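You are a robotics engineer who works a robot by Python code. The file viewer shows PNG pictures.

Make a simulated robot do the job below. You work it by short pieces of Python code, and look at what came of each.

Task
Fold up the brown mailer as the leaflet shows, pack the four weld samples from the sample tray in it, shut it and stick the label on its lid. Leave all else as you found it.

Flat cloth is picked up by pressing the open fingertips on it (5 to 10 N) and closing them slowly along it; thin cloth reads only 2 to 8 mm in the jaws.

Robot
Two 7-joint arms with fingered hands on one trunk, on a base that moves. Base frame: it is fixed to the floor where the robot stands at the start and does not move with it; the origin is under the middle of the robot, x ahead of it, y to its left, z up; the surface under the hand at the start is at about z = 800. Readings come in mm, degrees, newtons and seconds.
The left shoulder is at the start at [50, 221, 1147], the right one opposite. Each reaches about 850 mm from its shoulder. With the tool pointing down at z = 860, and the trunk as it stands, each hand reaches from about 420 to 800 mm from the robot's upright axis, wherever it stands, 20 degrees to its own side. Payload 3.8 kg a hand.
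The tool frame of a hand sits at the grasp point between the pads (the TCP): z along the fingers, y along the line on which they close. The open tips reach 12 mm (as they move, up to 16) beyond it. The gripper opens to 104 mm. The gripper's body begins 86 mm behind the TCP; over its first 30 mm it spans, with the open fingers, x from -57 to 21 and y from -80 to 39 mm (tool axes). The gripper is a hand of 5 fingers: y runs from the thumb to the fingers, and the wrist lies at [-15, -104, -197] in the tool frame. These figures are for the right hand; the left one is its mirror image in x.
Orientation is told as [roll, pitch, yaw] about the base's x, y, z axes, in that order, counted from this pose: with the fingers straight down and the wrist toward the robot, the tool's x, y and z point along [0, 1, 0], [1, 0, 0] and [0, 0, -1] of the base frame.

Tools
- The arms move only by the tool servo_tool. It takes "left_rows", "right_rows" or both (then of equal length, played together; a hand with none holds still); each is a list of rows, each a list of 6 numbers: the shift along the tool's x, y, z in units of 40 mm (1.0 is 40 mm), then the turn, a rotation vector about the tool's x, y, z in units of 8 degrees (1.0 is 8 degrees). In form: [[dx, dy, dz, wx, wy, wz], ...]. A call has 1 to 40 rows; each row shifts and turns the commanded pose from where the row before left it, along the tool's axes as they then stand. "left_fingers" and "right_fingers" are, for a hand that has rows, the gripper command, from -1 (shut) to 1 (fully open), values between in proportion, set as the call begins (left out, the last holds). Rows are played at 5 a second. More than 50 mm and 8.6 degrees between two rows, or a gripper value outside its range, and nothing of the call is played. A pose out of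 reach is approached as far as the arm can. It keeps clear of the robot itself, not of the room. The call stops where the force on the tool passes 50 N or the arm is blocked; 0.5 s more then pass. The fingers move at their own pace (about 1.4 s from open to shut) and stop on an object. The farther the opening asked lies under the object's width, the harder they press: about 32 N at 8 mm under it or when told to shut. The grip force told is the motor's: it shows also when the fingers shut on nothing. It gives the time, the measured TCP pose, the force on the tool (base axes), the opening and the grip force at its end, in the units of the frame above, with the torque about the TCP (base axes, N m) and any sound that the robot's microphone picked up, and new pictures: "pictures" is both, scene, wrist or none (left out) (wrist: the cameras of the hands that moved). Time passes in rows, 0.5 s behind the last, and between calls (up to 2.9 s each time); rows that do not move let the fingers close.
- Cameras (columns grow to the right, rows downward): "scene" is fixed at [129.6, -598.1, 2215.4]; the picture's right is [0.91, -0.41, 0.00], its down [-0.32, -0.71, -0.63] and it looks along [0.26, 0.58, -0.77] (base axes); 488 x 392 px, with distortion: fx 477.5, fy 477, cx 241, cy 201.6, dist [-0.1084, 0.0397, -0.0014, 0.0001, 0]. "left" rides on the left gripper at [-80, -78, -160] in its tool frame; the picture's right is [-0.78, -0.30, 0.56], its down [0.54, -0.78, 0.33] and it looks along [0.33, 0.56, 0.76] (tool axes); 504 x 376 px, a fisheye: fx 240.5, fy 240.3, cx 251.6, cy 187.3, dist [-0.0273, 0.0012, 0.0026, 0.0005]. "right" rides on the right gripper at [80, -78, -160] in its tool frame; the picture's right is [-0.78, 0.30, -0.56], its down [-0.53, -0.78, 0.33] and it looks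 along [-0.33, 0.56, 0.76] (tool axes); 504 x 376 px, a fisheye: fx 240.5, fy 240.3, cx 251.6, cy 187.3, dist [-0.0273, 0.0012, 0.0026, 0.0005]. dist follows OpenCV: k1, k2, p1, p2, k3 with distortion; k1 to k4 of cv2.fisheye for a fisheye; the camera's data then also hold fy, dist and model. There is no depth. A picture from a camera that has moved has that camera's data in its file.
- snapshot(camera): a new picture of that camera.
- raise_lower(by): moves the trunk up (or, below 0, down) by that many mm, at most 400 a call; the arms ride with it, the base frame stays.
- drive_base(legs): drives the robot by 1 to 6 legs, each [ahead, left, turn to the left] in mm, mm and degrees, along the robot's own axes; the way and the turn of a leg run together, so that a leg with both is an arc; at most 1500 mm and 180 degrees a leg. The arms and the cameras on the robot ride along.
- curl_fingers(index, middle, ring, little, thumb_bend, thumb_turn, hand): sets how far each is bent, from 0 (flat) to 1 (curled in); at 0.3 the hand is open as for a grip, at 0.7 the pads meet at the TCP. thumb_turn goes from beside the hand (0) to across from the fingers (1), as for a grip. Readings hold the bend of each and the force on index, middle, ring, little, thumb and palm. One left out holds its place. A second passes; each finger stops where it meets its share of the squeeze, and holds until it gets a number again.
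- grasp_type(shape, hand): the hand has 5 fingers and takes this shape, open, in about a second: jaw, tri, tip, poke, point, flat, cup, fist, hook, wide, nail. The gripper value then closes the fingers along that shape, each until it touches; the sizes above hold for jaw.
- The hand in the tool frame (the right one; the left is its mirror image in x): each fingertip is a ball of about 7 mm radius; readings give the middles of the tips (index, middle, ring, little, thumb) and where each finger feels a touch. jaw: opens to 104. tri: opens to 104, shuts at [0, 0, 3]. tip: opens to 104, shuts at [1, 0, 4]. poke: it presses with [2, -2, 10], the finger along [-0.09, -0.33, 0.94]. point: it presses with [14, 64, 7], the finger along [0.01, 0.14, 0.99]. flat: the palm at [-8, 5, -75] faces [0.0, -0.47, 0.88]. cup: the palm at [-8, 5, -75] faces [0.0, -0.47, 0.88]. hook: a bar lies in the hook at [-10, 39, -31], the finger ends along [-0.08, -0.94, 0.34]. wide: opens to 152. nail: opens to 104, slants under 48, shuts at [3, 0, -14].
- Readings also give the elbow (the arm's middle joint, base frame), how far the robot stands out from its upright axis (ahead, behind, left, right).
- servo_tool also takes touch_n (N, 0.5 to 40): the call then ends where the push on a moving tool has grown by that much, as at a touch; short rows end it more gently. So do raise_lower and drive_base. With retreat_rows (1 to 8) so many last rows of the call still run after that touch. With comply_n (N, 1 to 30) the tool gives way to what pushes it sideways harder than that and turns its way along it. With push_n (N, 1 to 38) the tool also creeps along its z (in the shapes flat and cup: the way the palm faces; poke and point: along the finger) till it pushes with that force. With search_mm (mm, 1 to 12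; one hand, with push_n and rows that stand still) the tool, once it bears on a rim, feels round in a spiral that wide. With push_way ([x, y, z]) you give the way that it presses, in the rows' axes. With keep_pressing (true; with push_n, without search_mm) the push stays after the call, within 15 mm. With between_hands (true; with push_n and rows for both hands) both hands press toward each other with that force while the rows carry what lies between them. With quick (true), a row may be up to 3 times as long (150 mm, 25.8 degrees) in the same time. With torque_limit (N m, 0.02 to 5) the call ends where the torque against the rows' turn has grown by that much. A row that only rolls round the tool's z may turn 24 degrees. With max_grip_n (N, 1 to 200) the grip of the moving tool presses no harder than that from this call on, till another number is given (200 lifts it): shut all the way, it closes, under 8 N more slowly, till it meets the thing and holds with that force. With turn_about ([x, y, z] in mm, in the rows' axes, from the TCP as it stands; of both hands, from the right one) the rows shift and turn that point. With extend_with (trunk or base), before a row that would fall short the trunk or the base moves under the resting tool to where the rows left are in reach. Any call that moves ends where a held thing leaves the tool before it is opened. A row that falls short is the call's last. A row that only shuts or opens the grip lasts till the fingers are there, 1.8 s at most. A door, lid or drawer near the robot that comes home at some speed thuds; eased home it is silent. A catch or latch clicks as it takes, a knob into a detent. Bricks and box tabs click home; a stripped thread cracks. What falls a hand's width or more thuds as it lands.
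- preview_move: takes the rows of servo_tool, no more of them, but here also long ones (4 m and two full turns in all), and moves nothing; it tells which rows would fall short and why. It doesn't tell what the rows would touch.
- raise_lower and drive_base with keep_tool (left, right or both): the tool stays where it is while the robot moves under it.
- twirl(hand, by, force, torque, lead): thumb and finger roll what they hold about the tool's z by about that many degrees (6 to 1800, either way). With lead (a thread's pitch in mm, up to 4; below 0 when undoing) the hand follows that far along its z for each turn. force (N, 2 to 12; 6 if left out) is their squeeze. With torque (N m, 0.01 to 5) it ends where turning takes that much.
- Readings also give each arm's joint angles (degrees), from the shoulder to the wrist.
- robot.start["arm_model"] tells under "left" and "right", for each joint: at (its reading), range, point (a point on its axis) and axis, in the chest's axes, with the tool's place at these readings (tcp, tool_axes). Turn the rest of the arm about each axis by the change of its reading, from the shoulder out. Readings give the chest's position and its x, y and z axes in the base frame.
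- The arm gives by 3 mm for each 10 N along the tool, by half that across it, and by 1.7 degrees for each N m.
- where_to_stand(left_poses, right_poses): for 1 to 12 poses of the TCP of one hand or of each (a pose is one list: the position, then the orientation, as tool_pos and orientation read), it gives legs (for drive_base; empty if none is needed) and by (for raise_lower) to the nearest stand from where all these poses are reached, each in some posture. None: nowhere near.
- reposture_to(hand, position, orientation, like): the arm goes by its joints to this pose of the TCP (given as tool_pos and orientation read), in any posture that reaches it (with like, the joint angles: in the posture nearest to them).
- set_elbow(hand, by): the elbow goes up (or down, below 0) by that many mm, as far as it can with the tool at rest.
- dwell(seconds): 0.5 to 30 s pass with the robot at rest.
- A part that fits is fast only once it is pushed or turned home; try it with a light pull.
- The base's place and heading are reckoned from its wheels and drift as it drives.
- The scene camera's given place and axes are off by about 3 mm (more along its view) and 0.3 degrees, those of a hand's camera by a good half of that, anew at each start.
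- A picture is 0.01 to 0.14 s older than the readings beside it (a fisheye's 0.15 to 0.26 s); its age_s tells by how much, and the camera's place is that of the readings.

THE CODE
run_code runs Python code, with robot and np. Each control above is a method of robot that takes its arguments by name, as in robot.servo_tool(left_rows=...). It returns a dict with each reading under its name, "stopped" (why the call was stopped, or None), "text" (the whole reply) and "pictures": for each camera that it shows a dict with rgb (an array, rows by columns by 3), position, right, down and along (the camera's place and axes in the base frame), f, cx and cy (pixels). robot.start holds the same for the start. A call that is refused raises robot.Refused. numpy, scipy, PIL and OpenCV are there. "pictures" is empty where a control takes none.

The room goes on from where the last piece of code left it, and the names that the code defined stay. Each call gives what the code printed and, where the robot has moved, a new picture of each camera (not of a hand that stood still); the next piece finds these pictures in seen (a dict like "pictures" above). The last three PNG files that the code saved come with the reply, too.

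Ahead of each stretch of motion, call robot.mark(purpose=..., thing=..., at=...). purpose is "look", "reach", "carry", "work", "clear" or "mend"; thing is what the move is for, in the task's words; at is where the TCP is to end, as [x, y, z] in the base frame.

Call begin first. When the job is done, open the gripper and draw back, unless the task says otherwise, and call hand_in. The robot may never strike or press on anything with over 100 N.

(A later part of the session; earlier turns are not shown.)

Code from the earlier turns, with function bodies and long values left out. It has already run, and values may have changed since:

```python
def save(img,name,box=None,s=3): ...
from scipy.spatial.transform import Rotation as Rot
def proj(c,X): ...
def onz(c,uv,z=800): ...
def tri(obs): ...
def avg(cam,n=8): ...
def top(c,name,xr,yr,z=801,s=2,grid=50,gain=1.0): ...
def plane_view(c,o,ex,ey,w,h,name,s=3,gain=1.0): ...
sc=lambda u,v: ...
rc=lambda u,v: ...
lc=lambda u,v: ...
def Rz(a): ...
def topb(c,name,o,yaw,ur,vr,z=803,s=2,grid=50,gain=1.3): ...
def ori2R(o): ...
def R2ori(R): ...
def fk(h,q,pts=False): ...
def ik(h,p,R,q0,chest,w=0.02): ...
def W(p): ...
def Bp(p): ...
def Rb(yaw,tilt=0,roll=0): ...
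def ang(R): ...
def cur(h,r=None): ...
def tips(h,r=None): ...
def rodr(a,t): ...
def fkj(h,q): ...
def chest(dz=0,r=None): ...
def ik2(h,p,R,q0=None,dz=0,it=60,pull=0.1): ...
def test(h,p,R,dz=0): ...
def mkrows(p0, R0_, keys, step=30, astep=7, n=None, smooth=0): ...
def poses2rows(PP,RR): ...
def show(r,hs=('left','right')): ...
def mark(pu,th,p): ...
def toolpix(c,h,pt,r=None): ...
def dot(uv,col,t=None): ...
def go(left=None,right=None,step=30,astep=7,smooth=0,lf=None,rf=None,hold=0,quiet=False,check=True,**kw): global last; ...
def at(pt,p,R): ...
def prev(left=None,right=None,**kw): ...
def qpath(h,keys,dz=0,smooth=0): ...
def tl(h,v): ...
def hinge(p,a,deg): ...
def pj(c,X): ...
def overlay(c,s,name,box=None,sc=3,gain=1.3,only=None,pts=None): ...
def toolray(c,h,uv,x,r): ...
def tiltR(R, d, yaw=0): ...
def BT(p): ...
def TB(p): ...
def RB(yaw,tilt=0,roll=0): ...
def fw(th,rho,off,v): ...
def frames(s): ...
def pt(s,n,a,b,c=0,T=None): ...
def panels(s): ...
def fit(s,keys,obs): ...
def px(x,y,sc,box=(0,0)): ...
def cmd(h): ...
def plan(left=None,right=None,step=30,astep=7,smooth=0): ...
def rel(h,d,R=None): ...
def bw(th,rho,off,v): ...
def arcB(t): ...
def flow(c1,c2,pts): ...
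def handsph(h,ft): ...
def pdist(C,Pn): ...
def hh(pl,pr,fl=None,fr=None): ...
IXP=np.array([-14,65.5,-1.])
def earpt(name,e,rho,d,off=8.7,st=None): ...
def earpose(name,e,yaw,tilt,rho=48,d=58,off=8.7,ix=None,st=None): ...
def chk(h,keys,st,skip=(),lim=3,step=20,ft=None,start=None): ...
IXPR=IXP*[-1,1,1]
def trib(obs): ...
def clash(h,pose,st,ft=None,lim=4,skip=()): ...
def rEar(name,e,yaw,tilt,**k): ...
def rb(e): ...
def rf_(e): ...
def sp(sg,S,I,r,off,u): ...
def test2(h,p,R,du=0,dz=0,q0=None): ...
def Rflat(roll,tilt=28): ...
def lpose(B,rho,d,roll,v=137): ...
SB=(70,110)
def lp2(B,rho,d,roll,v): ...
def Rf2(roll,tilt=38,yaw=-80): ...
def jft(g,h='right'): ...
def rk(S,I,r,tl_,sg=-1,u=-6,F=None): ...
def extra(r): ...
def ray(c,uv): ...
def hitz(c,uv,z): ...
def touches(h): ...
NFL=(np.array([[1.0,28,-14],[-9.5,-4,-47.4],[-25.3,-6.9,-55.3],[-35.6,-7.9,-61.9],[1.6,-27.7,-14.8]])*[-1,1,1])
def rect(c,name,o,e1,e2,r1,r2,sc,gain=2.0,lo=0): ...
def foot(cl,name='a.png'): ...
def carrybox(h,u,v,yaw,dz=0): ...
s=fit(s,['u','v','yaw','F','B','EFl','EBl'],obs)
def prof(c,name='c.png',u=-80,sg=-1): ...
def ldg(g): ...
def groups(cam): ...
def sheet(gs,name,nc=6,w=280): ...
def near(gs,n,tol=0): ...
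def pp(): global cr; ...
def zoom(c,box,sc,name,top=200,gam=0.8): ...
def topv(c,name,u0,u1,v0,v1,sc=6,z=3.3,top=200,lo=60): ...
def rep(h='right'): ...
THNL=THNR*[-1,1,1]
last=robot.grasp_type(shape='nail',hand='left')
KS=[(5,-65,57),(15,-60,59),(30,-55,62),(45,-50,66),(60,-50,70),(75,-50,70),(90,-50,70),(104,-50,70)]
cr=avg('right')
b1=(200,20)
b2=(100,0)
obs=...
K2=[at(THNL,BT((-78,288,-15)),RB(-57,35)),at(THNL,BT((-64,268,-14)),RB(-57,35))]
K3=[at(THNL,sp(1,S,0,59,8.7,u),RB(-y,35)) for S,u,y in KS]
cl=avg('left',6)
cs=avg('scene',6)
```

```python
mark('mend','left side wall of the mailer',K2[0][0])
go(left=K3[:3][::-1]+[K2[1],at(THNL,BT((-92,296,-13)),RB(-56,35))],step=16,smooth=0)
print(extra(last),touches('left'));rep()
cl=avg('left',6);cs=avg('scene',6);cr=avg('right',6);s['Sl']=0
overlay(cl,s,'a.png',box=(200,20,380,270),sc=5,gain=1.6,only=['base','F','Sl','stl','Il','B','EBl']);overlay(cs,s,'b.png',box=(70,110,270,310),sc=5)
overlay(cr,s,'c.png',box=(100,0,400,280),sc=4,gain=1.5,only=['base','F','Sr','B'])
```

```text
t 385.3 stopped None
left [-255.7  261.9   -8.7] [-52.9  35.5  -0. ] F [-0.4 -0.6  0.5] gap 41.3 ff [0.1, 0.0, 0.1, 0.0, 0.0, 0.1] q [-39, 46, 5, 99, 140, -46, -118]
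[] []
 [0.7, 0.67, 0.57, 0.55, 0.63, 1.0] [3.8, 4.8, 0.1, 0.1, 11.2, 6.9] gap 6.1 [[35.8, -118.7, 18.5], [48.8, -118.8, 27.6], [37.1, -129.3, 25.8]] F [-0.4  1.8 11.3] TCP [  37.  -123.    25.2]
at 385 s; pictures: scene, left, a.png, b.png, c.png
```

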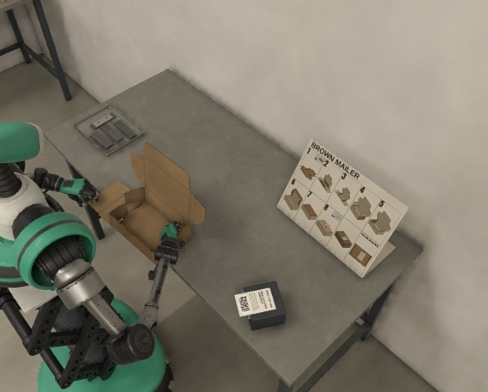

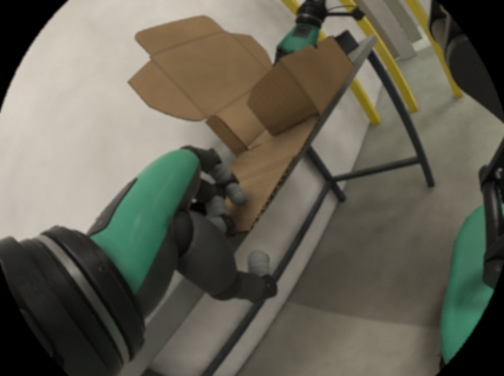

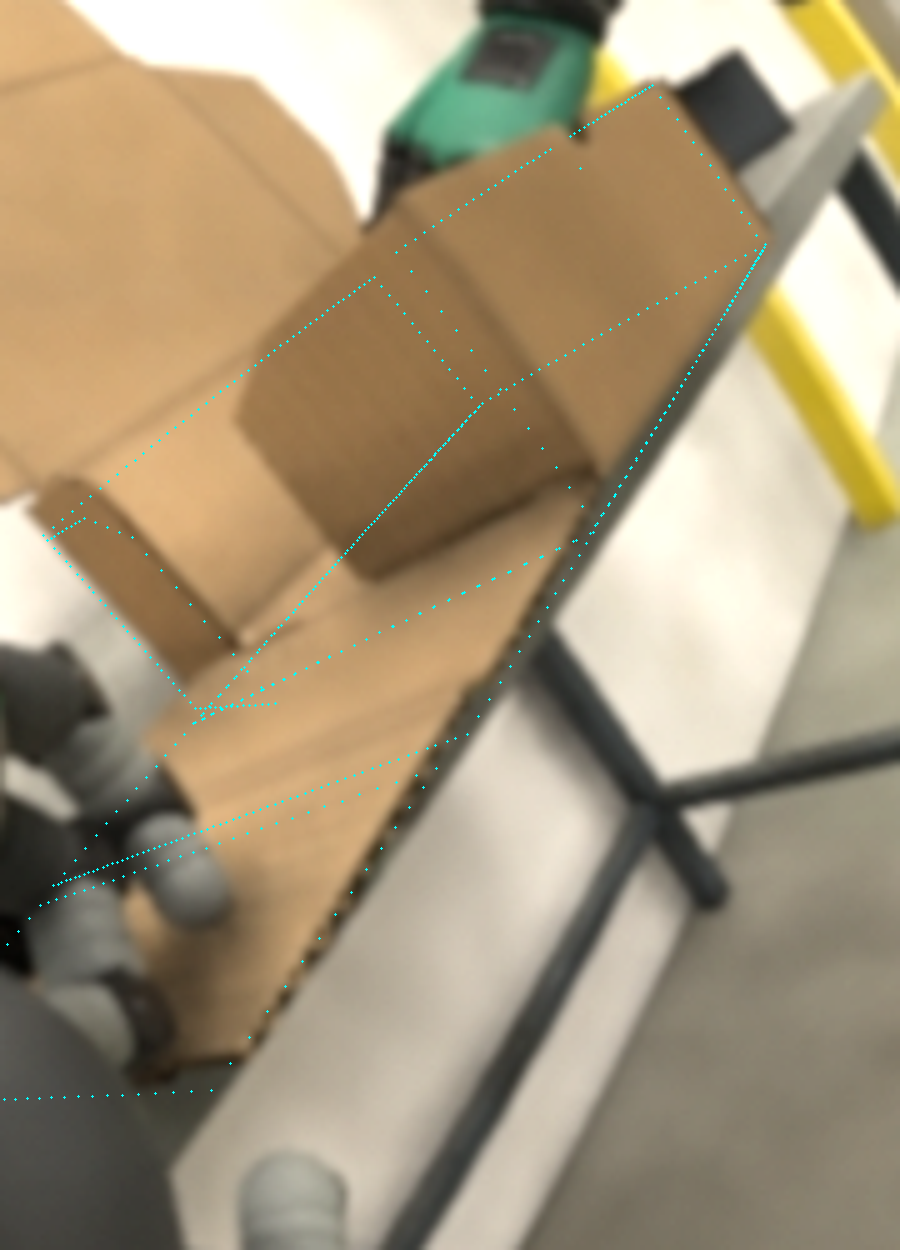

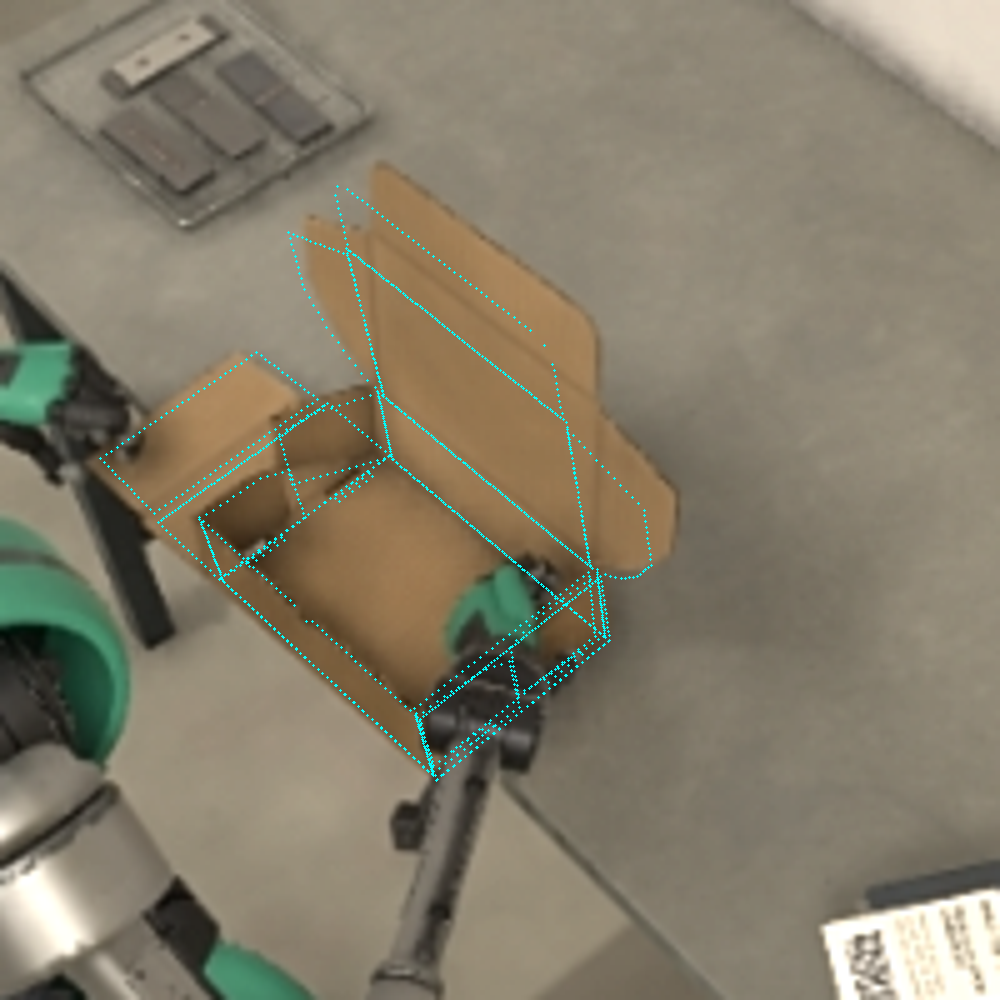

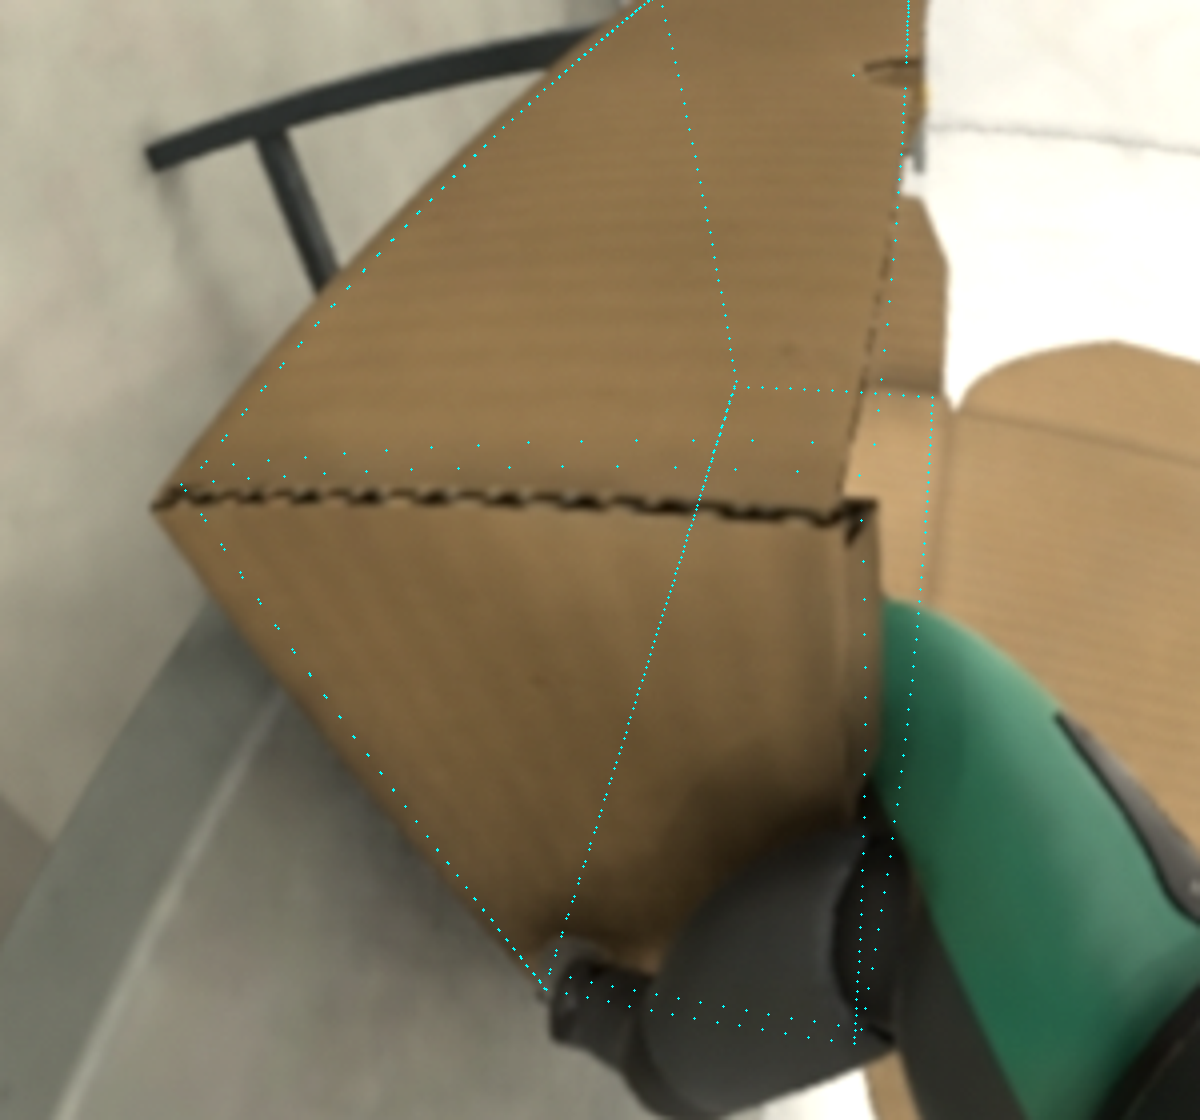

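```python
obs=[(cl,px(598,478,5,b1),('base',-82,123,0)),(cl,px(662,80,5,b1),('F',-157.5,-124,0)),(cl,px(400,198,5,b1),('F',-157.5,121,0)),(cl,px(28,505,5,b1),('B',159,121,0)),
(cr,px(152,508,4,b2),('base',-82,-126,-1)),(cr,px(843,505,4,b2),('F',-157.5,-124,0)),(cr,px(543,1000,4,b2),('base',81,-126,-1)),(cr,px(955,410,4,b2),('B',160,115,0)),(cs,px(308,215,5,SB),('Dl',287,184,0))]
t=fit(s,['u','v','yaw','pitch','roll','z','B'],obs)
overlay(cs,t,'b.png',box=(70,110,270,310),sc=5)
for k,v in list(globals().items()):
    if isinstance(v,(np.ndarray,list)):
        try:
            if np.array(v,float).shape==(5,3): print(k,np.array(v).round().tolist())
        except Exception: pass
print(IXP,IXPR)
```

```text
{'u': -169.7, 'v': -6.7, 'yaw': 4.5, 'pitch': 0.4, 'roll': 2.3, 'z': 5.5, 'B': 84.0} res [-0.3, -0.1, 0.2, 0.7, 1.0, 0.9, 0.3, 0.2, -0.4, 0.0, 0.6, 0.1, -0.3, -1.5, 1.5, 1.7, -0.8, 0.9]
FT [[-12.0, 96.0, -24.0], [10.0, 106.0, -20.0], [33.0, 97.0, -24.0], [55.0, 76.0, -37.0], [-42.0, 56.0, -47.0]]
FTR [[12.0, 96.0, -24.0], [-10.0, 106.0, -20.0], [-33.0, 97.0, -24.0], [-55.0, 76.0, -37.0], [42.0, 56.0, -47.0]]
NFT [[3.0, 29.0, -15.0], [-10.0, -7.0, -57.0], [-25.0, -10.0, -63.0], [-38.0, -10.0, -66.0], [2.0, -29.0, -15.0]]
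JFT [[6, 59, 3], [-11, 59, 4], [-28, 60, 0], [-43, 57, -19], [0, -60, 2]]
F2 [[6.0, 38.0, 3.0], [-11.0, 38.0, 4.0], [-28.0, 39.0, 0.0], [-43.0, 38.0, -16.0], [0.0, -39.0, 2.0]]
NFL [[-1.0, 28.0, -14.0], [10.0, -4.0, -47.0], [25.0, -7.0, -55.0], [36.0, -8.0, -62.0], [-2.0, -28.0, -15.0]]
NFO [[0.0, 58.0, 2.0], [9.0, -4.0, -48.0], [25.0, -9.0, -58.0], [36.0, -9.0, -65.0], [-1.0, -56.0, 3.0]]
[-14.   65.5  -1. ] [14.  65.5 -1. ]
at 385 s; pictures: b.png
```

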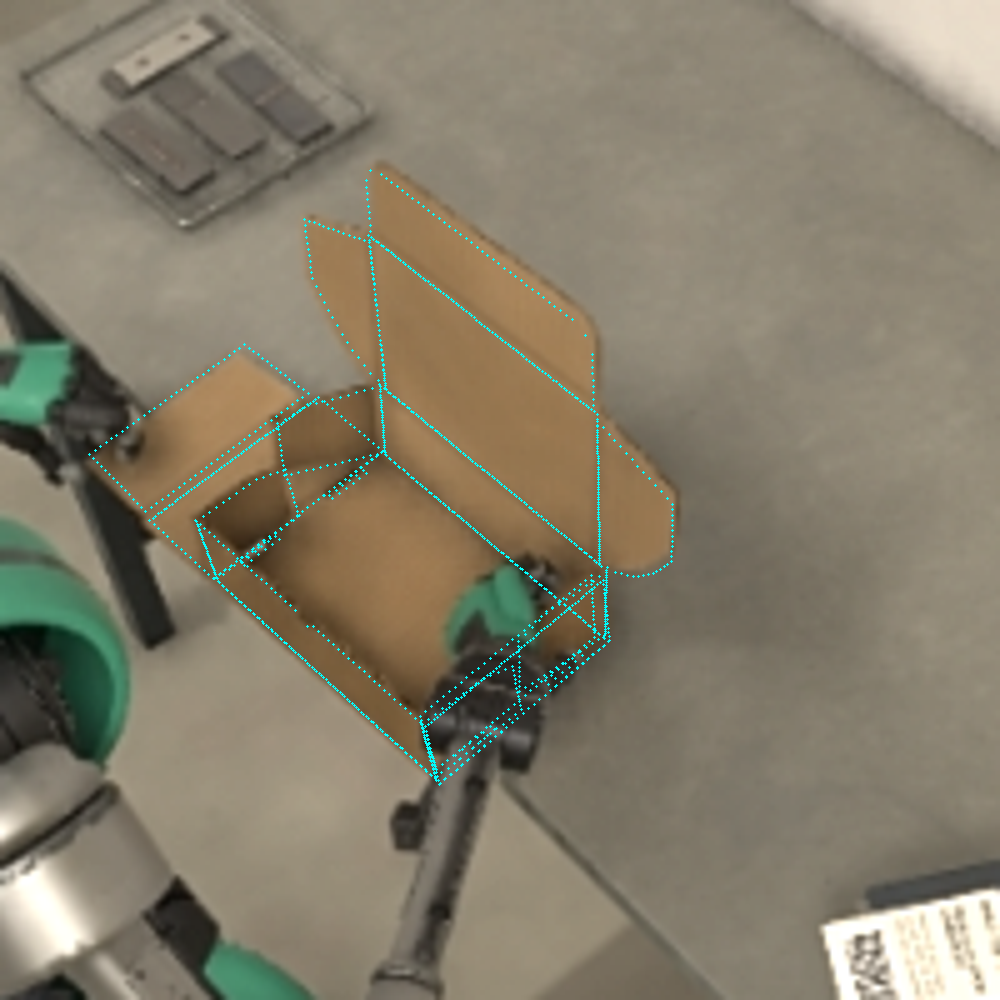

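```python
s.update(u=-169.7,v=-6.7,yaw=4.5,B=85,EBl=63)
PTL=np.array([[-14,65.5,-1],[9,-4,-48],[25,-7,-55],[36,-8,-62],[-2,-20,-35.]])
def ek(E,r,z,y,tl_,off=8.7):
    p=pt(dict(s,EBl=E),'EBl',81+z,121+r,-off)
    return at(IXP,p,RB(y,tl_))
print(TB(pt(dict(s,EBl=90),'EBl',81+55,121+50,-8.7)))
KE=[(63,50,56,-35,8,22),(75,50,54,-35,8,8.7),(100,50,54,-32,10,8.7),(125,50,54,-28,14,8.7),(145,50,54,-22,18,8.7),(162,50,54,-18,20,8.7)]
for a in KE:
    k=ek(*a);print(a,TB(k[0]).round(),clash('left',k,dict(s,EBl=a[0]),ft=PTL,lim=8),hh(k,cur('right'),fl=PTL));test2('left',*k)
```

```text
[ 35.98383095 129.7         60.84849553]
(63, 50, 56, -35, 8, 22) [  6. 212.  50.] [] ('i2', 'r1', 221)
left [-180.  205.   50.] [-30.5   8.    0. ] du 0 dz 0 err 0 [-23.  25.   4. 127.  39. -57. -21.] elbow [-608.  345.  203.] wrist [-285.  284.  231.] d332
(75, 50, 54, -35, 8, 8.7) [ -5. 191.  49.] ['EBl/i2 -1'] ('i2', 'r1', 200)
left [-190.  183.   49.] [-30.5   8.    0. ] du 0 dz 0 err 0 [-24.  25.   0. 129.  35. -56. -17.] elbow [-613.  343.  204.] wrist [-295.  263.  230.] d322
(100, 50, 54, -32, 10, 8.7) [-12. 167.  48.] ['EBl/it 0'] ('i2', 'r1', 178)
left [-195.  159.   48.] [-27.5  10.    0. ] du 0 dz 0 err 0 [-26.  23.  -4. 131.  26. -52. -11.] elbow [-624.  331.  203.] wrist [-309.  235.  224.] d315
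(125, 50, 54, -28, 14, 8.7) [ -9. 142.  43.] ['EBl/it -0'] ('it', 'r1', 157)
left [-190.  134.   43.] [-23.5  14.    0. ] du 0 dz 0 err 0 [-27.  19.  -9. 130.  16. -46.  -6.] elbow [-634.  309.  198.] wrist [-321.  207.  209.] d318
(145, 50, 54, -22, 18, 8.7) [ -2. 121.  37.] ['F/t1 -0', 'EFl/t1 -5', 'EBl/it 0'] ('it', 'r1', 143)
left [-181.  114.   37.] [-17.5  18.   -0. ] du 0 dz 0 err 0 [-28.  12. -12. 128.   3. -40.   0.] elbow [-644.  275.  193.] wrist [-330.  177.  193.] d328
(162, 50, 54, -18, 20, 8.7) [  8. 108.  34.] ['F/t1 6', 'EFl/m2 -8', 'EBl/it 0'] ('i2', 'r1', 135)
left [-170.  102.   34.] [-13.5  20.    0. ] du 0 dz 0 err 0 [-27.   8. -15. 125.  -6. -37.   6.] elbow [-642.  252.  188.] wrist [-328.  155.  184.] d340
at 385 s; pictures: none, as the robot has not moved
```

```python
KE=[(63,50,56,-40,3,22),(75,50,55,-40,3,8.7),(100,50,55,-36,3,8.7),(125,50,55,-32,3,8.7),(145,50,55,-28,3,8.7),(162,50,55,-25,3,8.7)]
for a in KE:
    k=ek(*a);print(a,TB(k[0]).round(),clash('left',k,dict(s,EBl=a[0]),ft=PTL,lim=10),hh(k,cur('right'),fl=PTL));test2('left',*k)
kpre=ek(63,50,105,-40,3,28)
p0,R0_=cur('left')
KA=[(p0+[-3,2,50],R0_),at(IXP,BT((0,215,120)),RB(-45,12))]
prev(left=KA+[kpre]+[ek(*a) for a in KE]);chk('left',KA,s,ft=NFL)
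```

```text
(63, 50, 56, -40, 3, 22) [ 10. 216.  56.] [] ('i2', 'r1', 220)
left [-176.  209.   56.] [-35.5   3.    0. ] du 0 dz 0 err 0 [-17.  29.   2. 125.  42. -65. -22.] elbow [-579.  360.  203.] wrist [-261.  288.  248.] d341
(75, 50, 55, -40, 3, 8.7) [ -1. 195.  56.] ['EBl/i2 -2'] ('i2', 'r1', 199)
left [-186.  188.   56.] [-35.5   3.    0. ] du 0 dz 0 err 0 [-18.  28.  -1. 127.  39. -64. -18.] elbow [-584.  358.  203.] wrist [-271.  267.  248.] d329
(100, 50, 55, -36, 3, 8.7) [ -9. 171.  56.] ['EBl/i2 -1'] ('i2', 'r1', 177)
left [-192.  163.   56.] [-31.5   3.    0. ] du 0 dz 0 err 0 [-19.  27.  -6. 130.  29. -64. -10.] elbow [-588.  348.  199.] wrist [-282.  235.  248.] d317
(125, 50, 55, -32, 3, 8.7) [ -8. 146.  56.] ['EBl/i2 -1'] ('i2', 'r1', 156)
left [-189.  138.   56.] [-27.5   3.    0. ] du 0 dz 0 err 0 [-16.  24. -11. 130.  21. -65.  -3.] elbow [-582.  333.  190.] wrist [-284.  204.  248.] d316
(145, 50, 55, -28, 3, 8.7) [ -1. 128.  55.] ['EBl/i2 -0'] ('i2', 'r1', 142)
left [-181.  121.   55.] [-23.5   3.    0. ] du 0 dz 0 err 0 [-14.  21. -15. 129.  13. -66.   3.] elbow [-573.  317.  182.] wrist [-280.  180.  247.] d322
(162, 50, 55, -25, 3, 8.7) [  9. 116.  54.] ['EFl/t2 6', 'EBl/i2 -0'] ('i2', 'r1', 134)
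left [-170.  110.   54.] [-20.5   3.   -0. ] du 0 dz 0 err 0 [-11.  19. -18. 127.   9. -67.   7.] elbow [-562.  304.  176.] wrist [-272.  164.  246.] d331
14 rows: every row is in reach
   [-65. 275.  -9.] [-52.9  35.5   0. ] ['Il/m2 3']
  nearest to other hand ('i1', 'r1', 303)
at 385 s; pictures: scene
```

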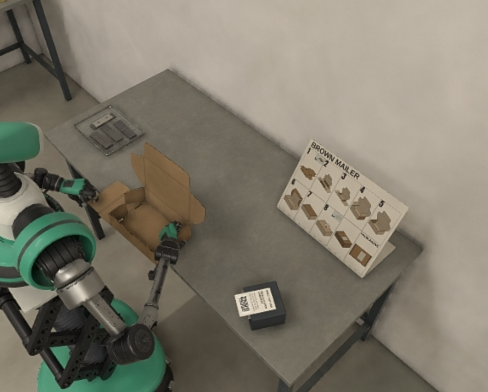

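```python
def rotabout(h,piv,axis,deg,d=(0,0,0)):
    p,R=cmd(h);Q=Rot.from_rotvec(np.radians(deg)*np.array(axis,float)/np.linalg.norm(axis)).as_matrix();return (piv+Q@(p-piv)+np.array(d,float),Q@R)
p0,R0_=cmd('left')
KA=[(p0+[-3,2,50],R0_),at(IXP,BT((15,190,125)),RB(-42,6))]
mark('mend','back left ear of the mailer',ek(*KE[-1])[0])
go(left=KA,right=[rotabout('right',BT((0,-126,0)),Rz(s['yaw'])@[1,0,0],-3.2,(0,0,-2))],step=30,smooth=1);rep()
last=robot.grasp_type(shape='point',hand='left');print(extra(last),last['left_fingertips'])
cl=avg('left',6);cs=avg('scene',6);cr=avg('right',6)
overlay(cl,s,'a.png',sc=2.5,gain=1.4,only=['base','F','Sl','stl','Il','B','EBl','EFl']);overlay(cs,s,'b.png',box=(70,110,270,310),sc=5)
```

```text
t 387.4 stopped None
left [-213.8  236.4  116.3] [-37.4   5.6   0.1] F [-0.5 -0.  -0.4] gap 41.3 ff [0.0, 0.0, 0.0, 0.1, 0.1, 0.1] q [-52, 73, 25, 137, 57, -35, 4]
right [-122.9 -124.6   24.2] [ 89.3  -2.3 -42.7] F [-0.6 -0.3 15.1] gap 6.2 ff [4.4, 4.3, 0.1, 0.1, 11.8, 7.7] q [3, 45, -35, 114, 44, -33, -69]
 [0.7, 0.67, 0.57, 0.55, 0.63, 1.0] [4.4, 4.3, 0.1, 0.1, 11.8, 7.7] gap 6.2 [[35.8, -118.2, 16.4], [50.0, -117.1, 29.2], [37.7, -127.3, 25.5]] F [-0.6 -0.3 15.1] TCP [  37.4 -121.2   24.2]
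[] [[-14.2, 64.6, -0.4], [10.6, -6.8, -54.9], [25.1, -9.6, -60.3], [38.1, -10.7, -60.8], [-18.5, 34.1, -26.7]]
at 389 s; pictures: scene, right, left, a.png, b.png
```

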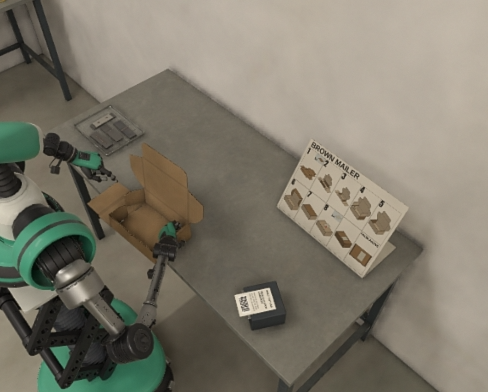

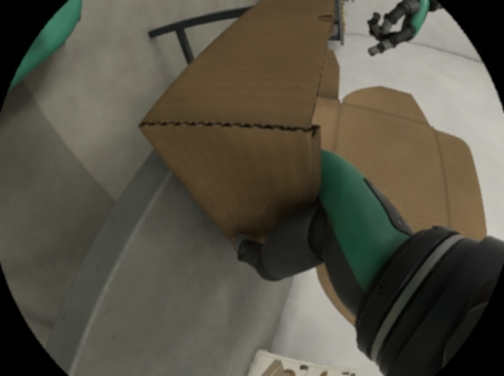

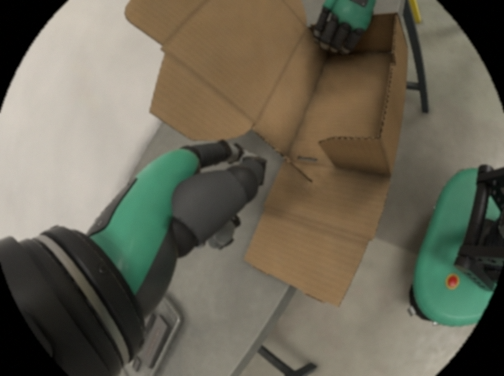

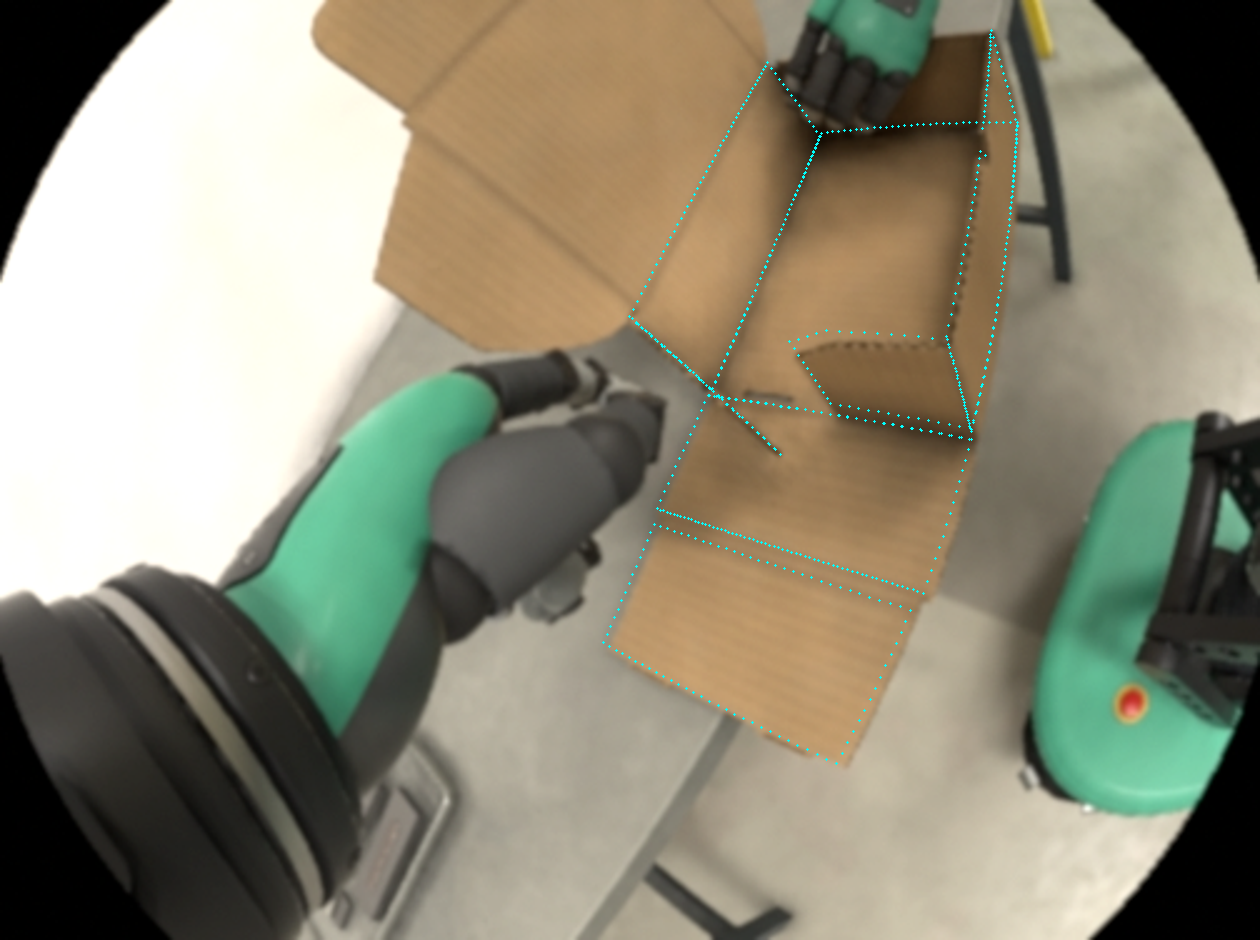

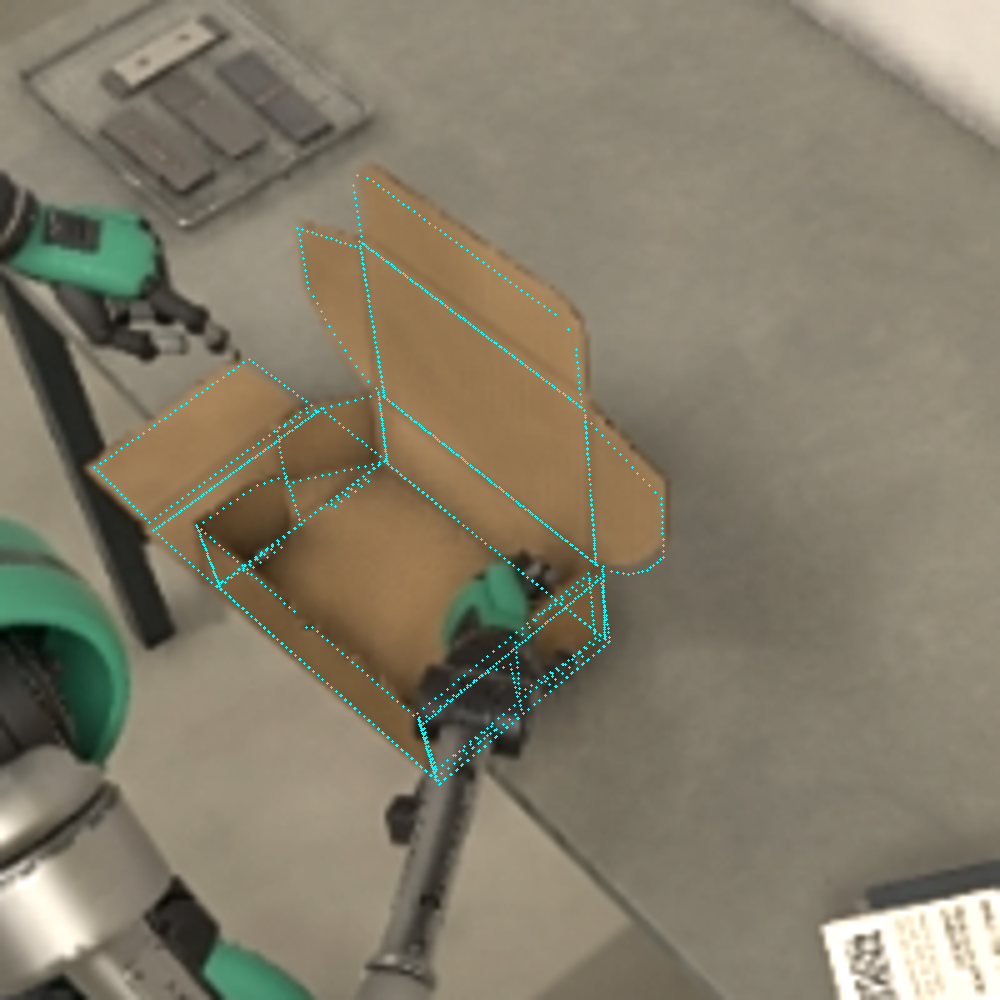

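```python
PTL=np.array(last['left_fingertips'])
KE=[(63,50,57,-40,2,22),(75,50,57,-40,1,8.7),(100,50,57,-36,0,8.7),(125,50,57,-32,0,8.7),(145,50,57,-28,0,8.7),(164,50,57,-25,0,8.7)]
for a in KE: print(a,clash('left',ek(*a),dict(s,EBl=a[0]),ft=PTL,lim=6))
kpre=ek(63,50,90,-40,3,26)
go(left=[kpre]+[ek(*a) for a in KE],step=16,hold=1);print(extra(last),touches('left'));rep()
cl=avg('left',4);overlay(cl,dict(s,EBl=164),'a.png',sc=2.5,gain=1.4,only=['base','F','B','EBl','EFl'])
```

```text
(63, 50, 57, -40, 2, 22) []
(75, 50, 57, -40, 1, 8.7) ['EBl/i2 -2']
(100, 50, 57, -36, 0, 8.7) ['EBl/i2 -1']
(125, 50, 57, -32, 0, 8.7) ['EBl/i2 -1']
(145, 50, 57, -28, 0, 8.7) ['EBl/i2 -1']
(164, 50, 57, -25, 0, 8.7) ['EBl/i2 -0']
t 392.3 stopped None
left [-168.8  109.2   58.8] [-20.6  -0.1   0. ] F [-0.7  0.8  0.4] gap 95.9 ff [0.9, 0.0, 0.0, 0.1, 0.1, 0.0] q [1, 37, -31, 127, 15, -69, 26]
[] [[68.0, 78.0, 52.8], None, None, None, None]
 [0.7, 0.67, 0.57, 0.55, 0.63, 1.0] [4.3, 4.7, 0.1, 0.1, 11.7, 7.8] gap 6.2 [[36.4, -117.7, 16.6], [50.3, -117.2, 27.2], [38.8, -126.8, 26.1]] F [-1.7 -0.4 15.1] TCP [  37.5 -121.2   24. ]
at 392 s; pictures: scene, left, a.png
```

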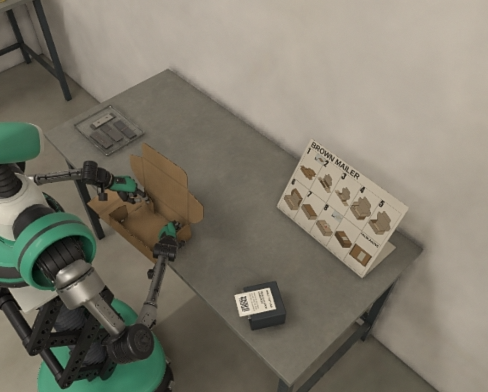

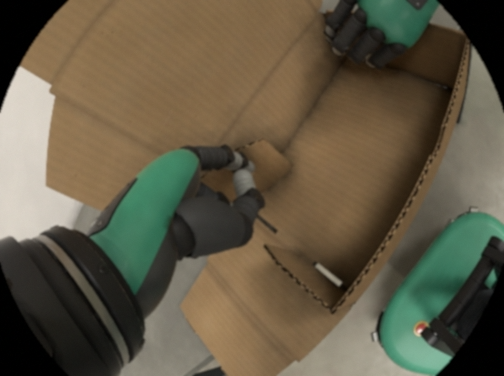

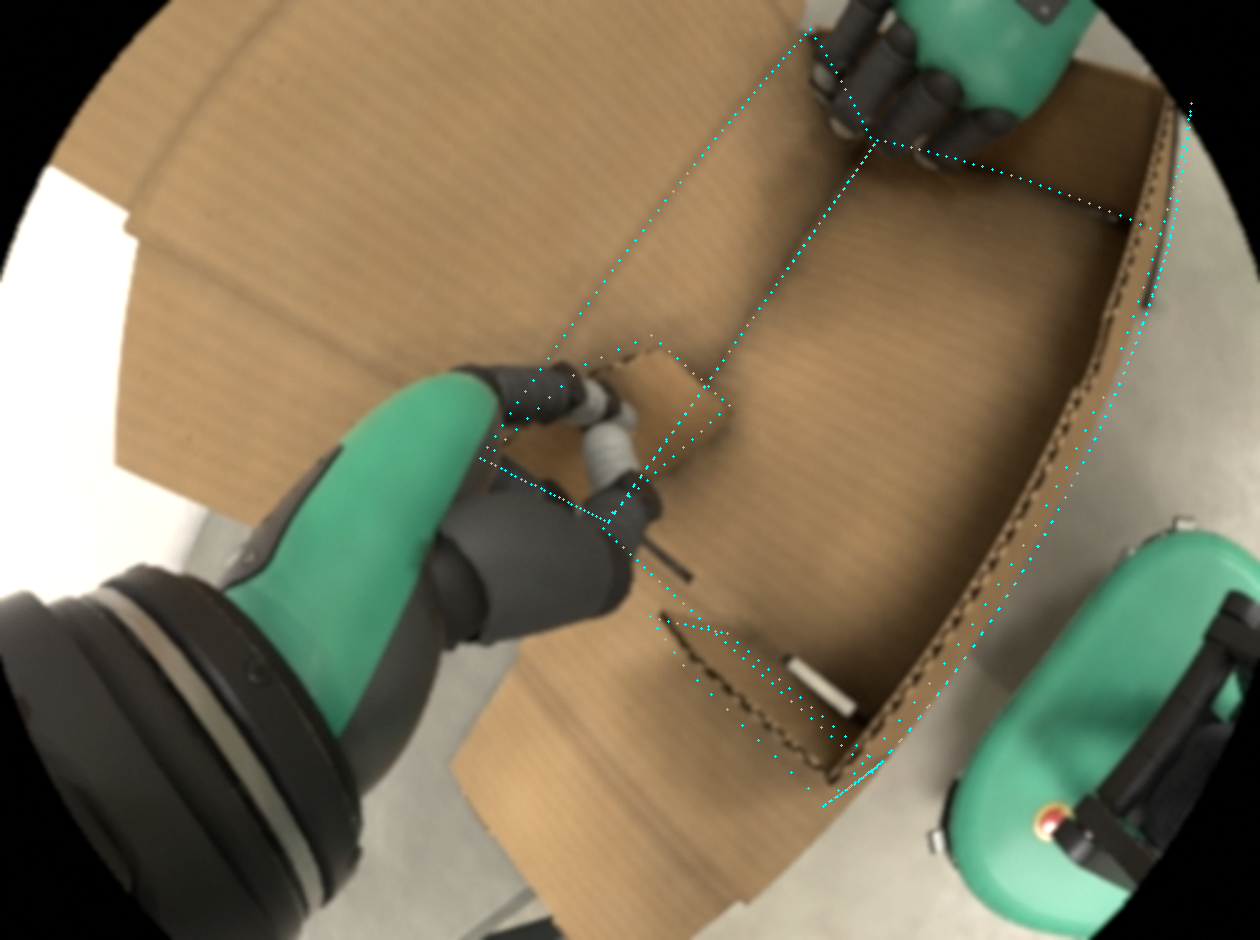

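```python
cIn=avg('left',40)
zoom(cIn,(345,20,480,110),11,'a.png',top=110,gam=0.8)
zoom(cIn,(240,200,380,330),9,'b.png',top=170,gam=0.8)
print(TB(Bp(cIn['position'])))
rect(cIn,'c.png',(0,-117,0),(-1,0,0),(0,0,1),(-90,90),(-15,95),8,gain=3.0);
```

```text
[-93.60420758  76.08123707 218.        ]
at 392 s; pictures: a.png, b.png, c.png
```

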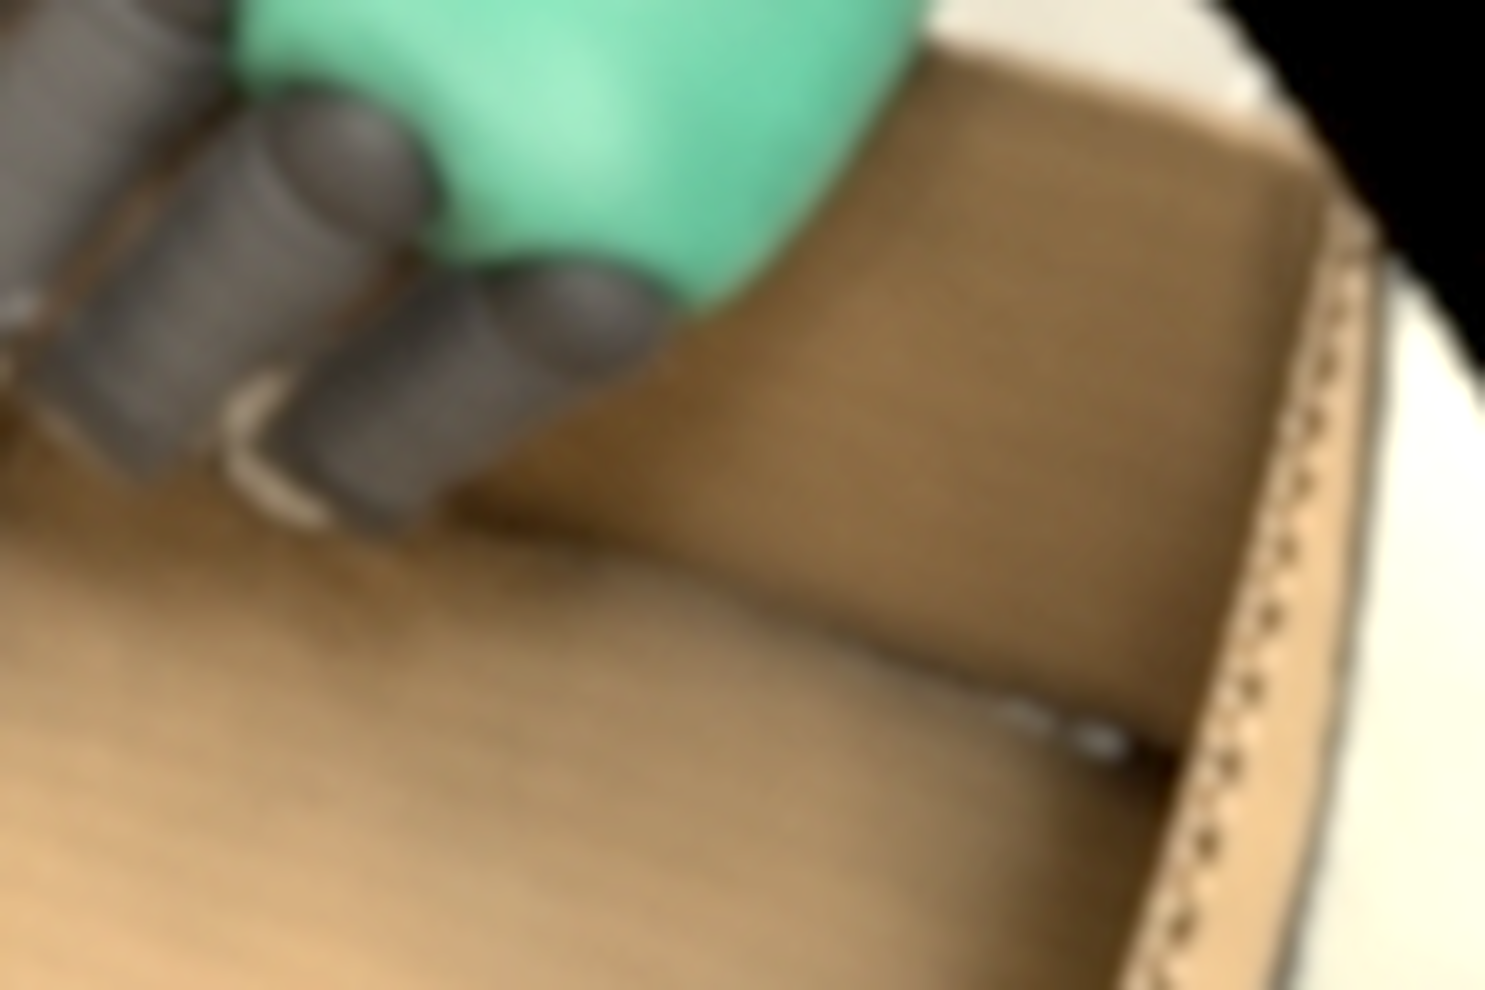

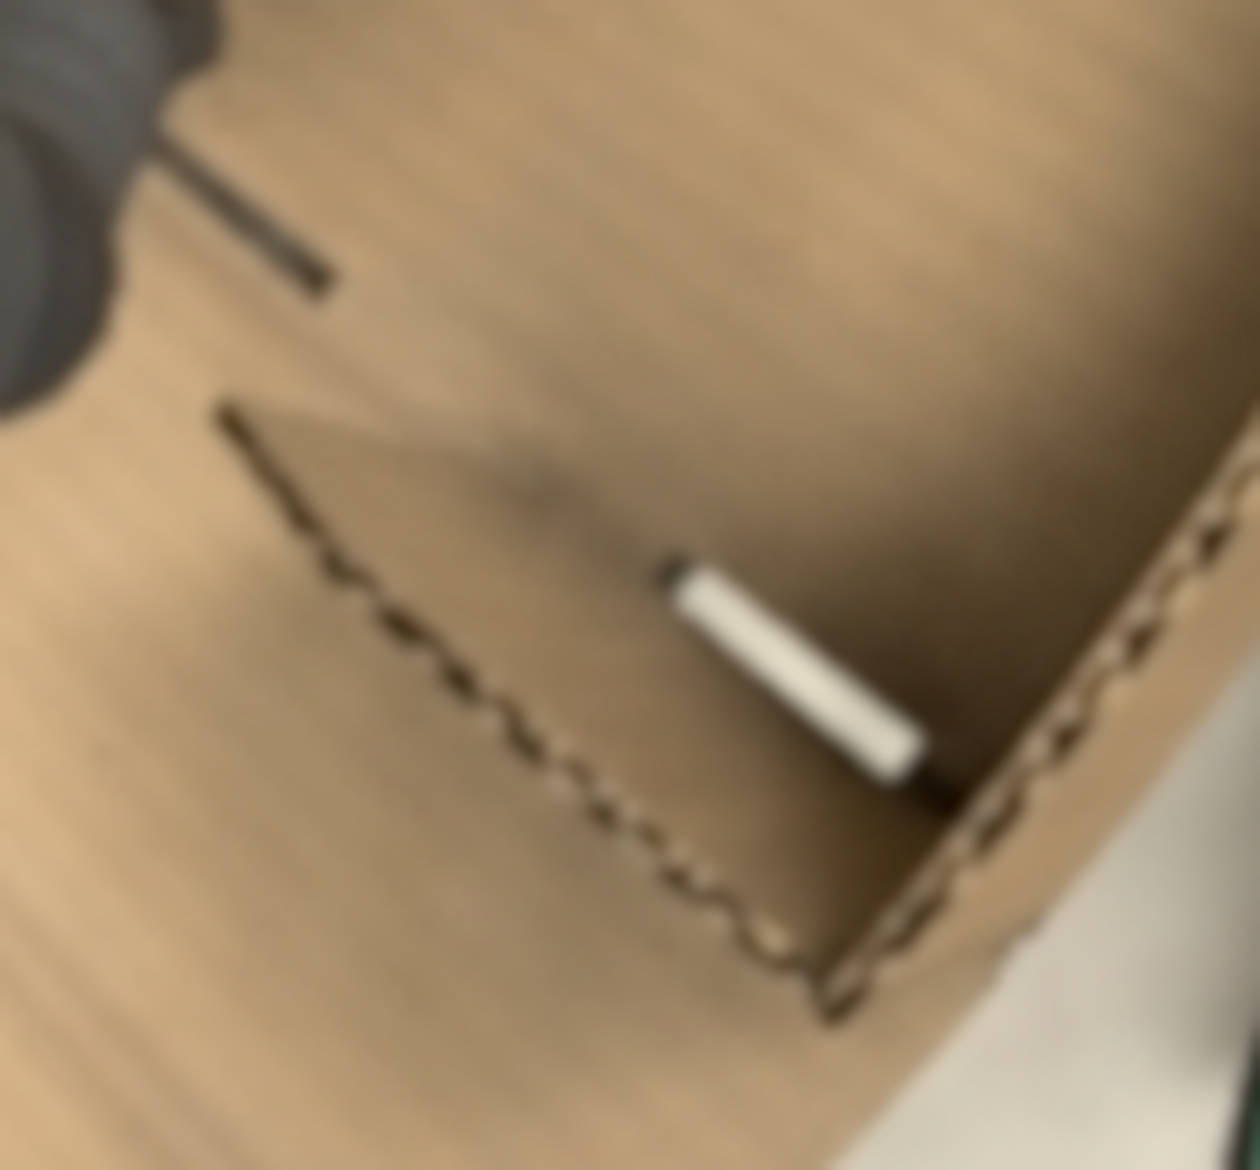

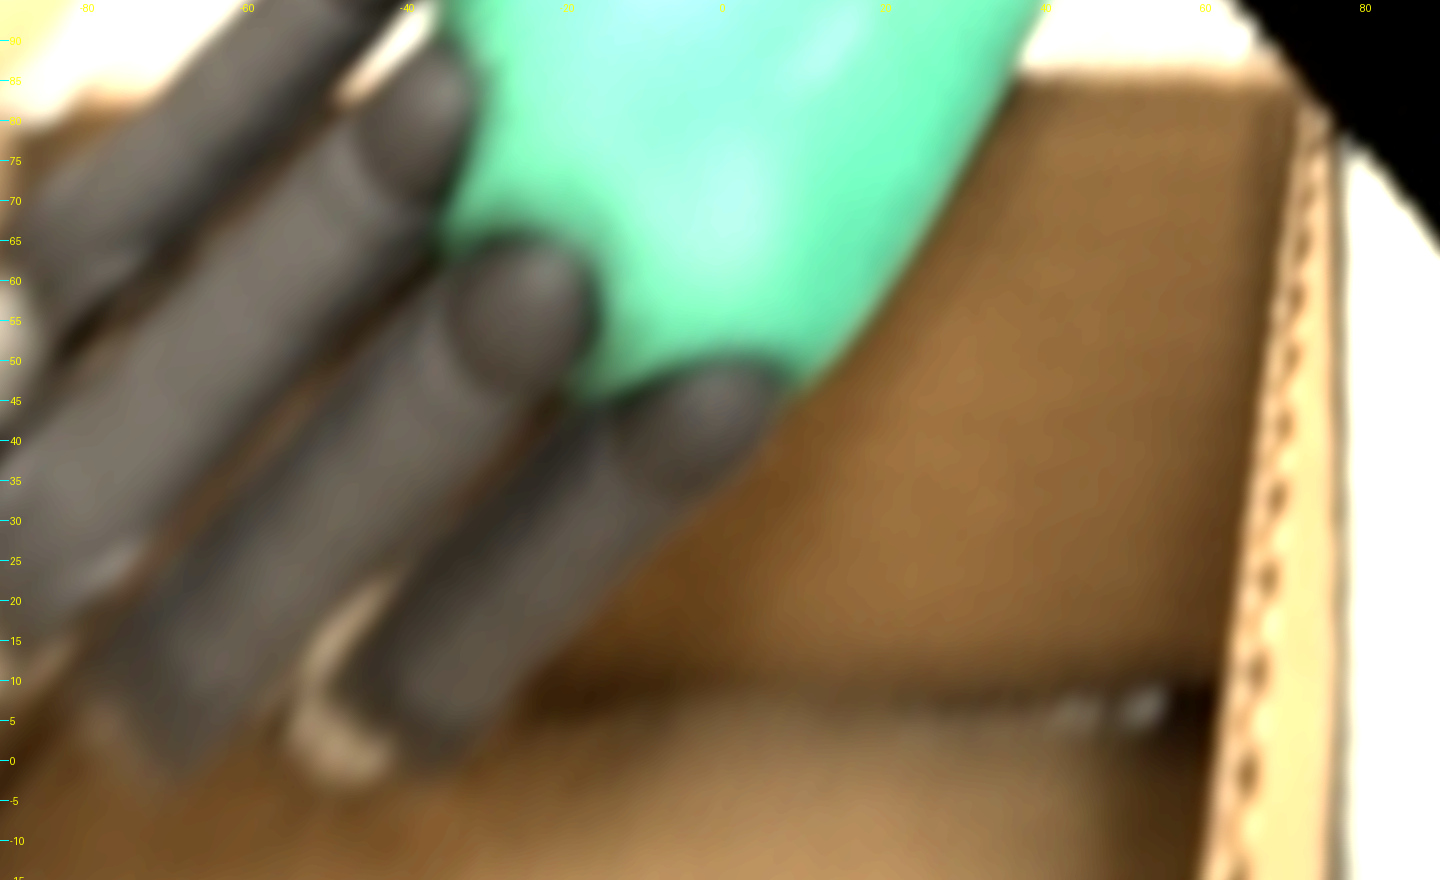

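```python
cr=avg('right',24)
zoom(cr,(290,105,345,160),18,'a.png',top=150,gam=0.9)
rect(cr,'b.png',(-81,0,0),(0,1.0,0),(0,0,1),(-145,-105),(62,92),25,gain=1.8);
print(TB(Bp(cr['position'])))
```

```text
[-134.82757208 -179.00675602   89.8       ]
at 392 s; pictures: a.png, b.png
```

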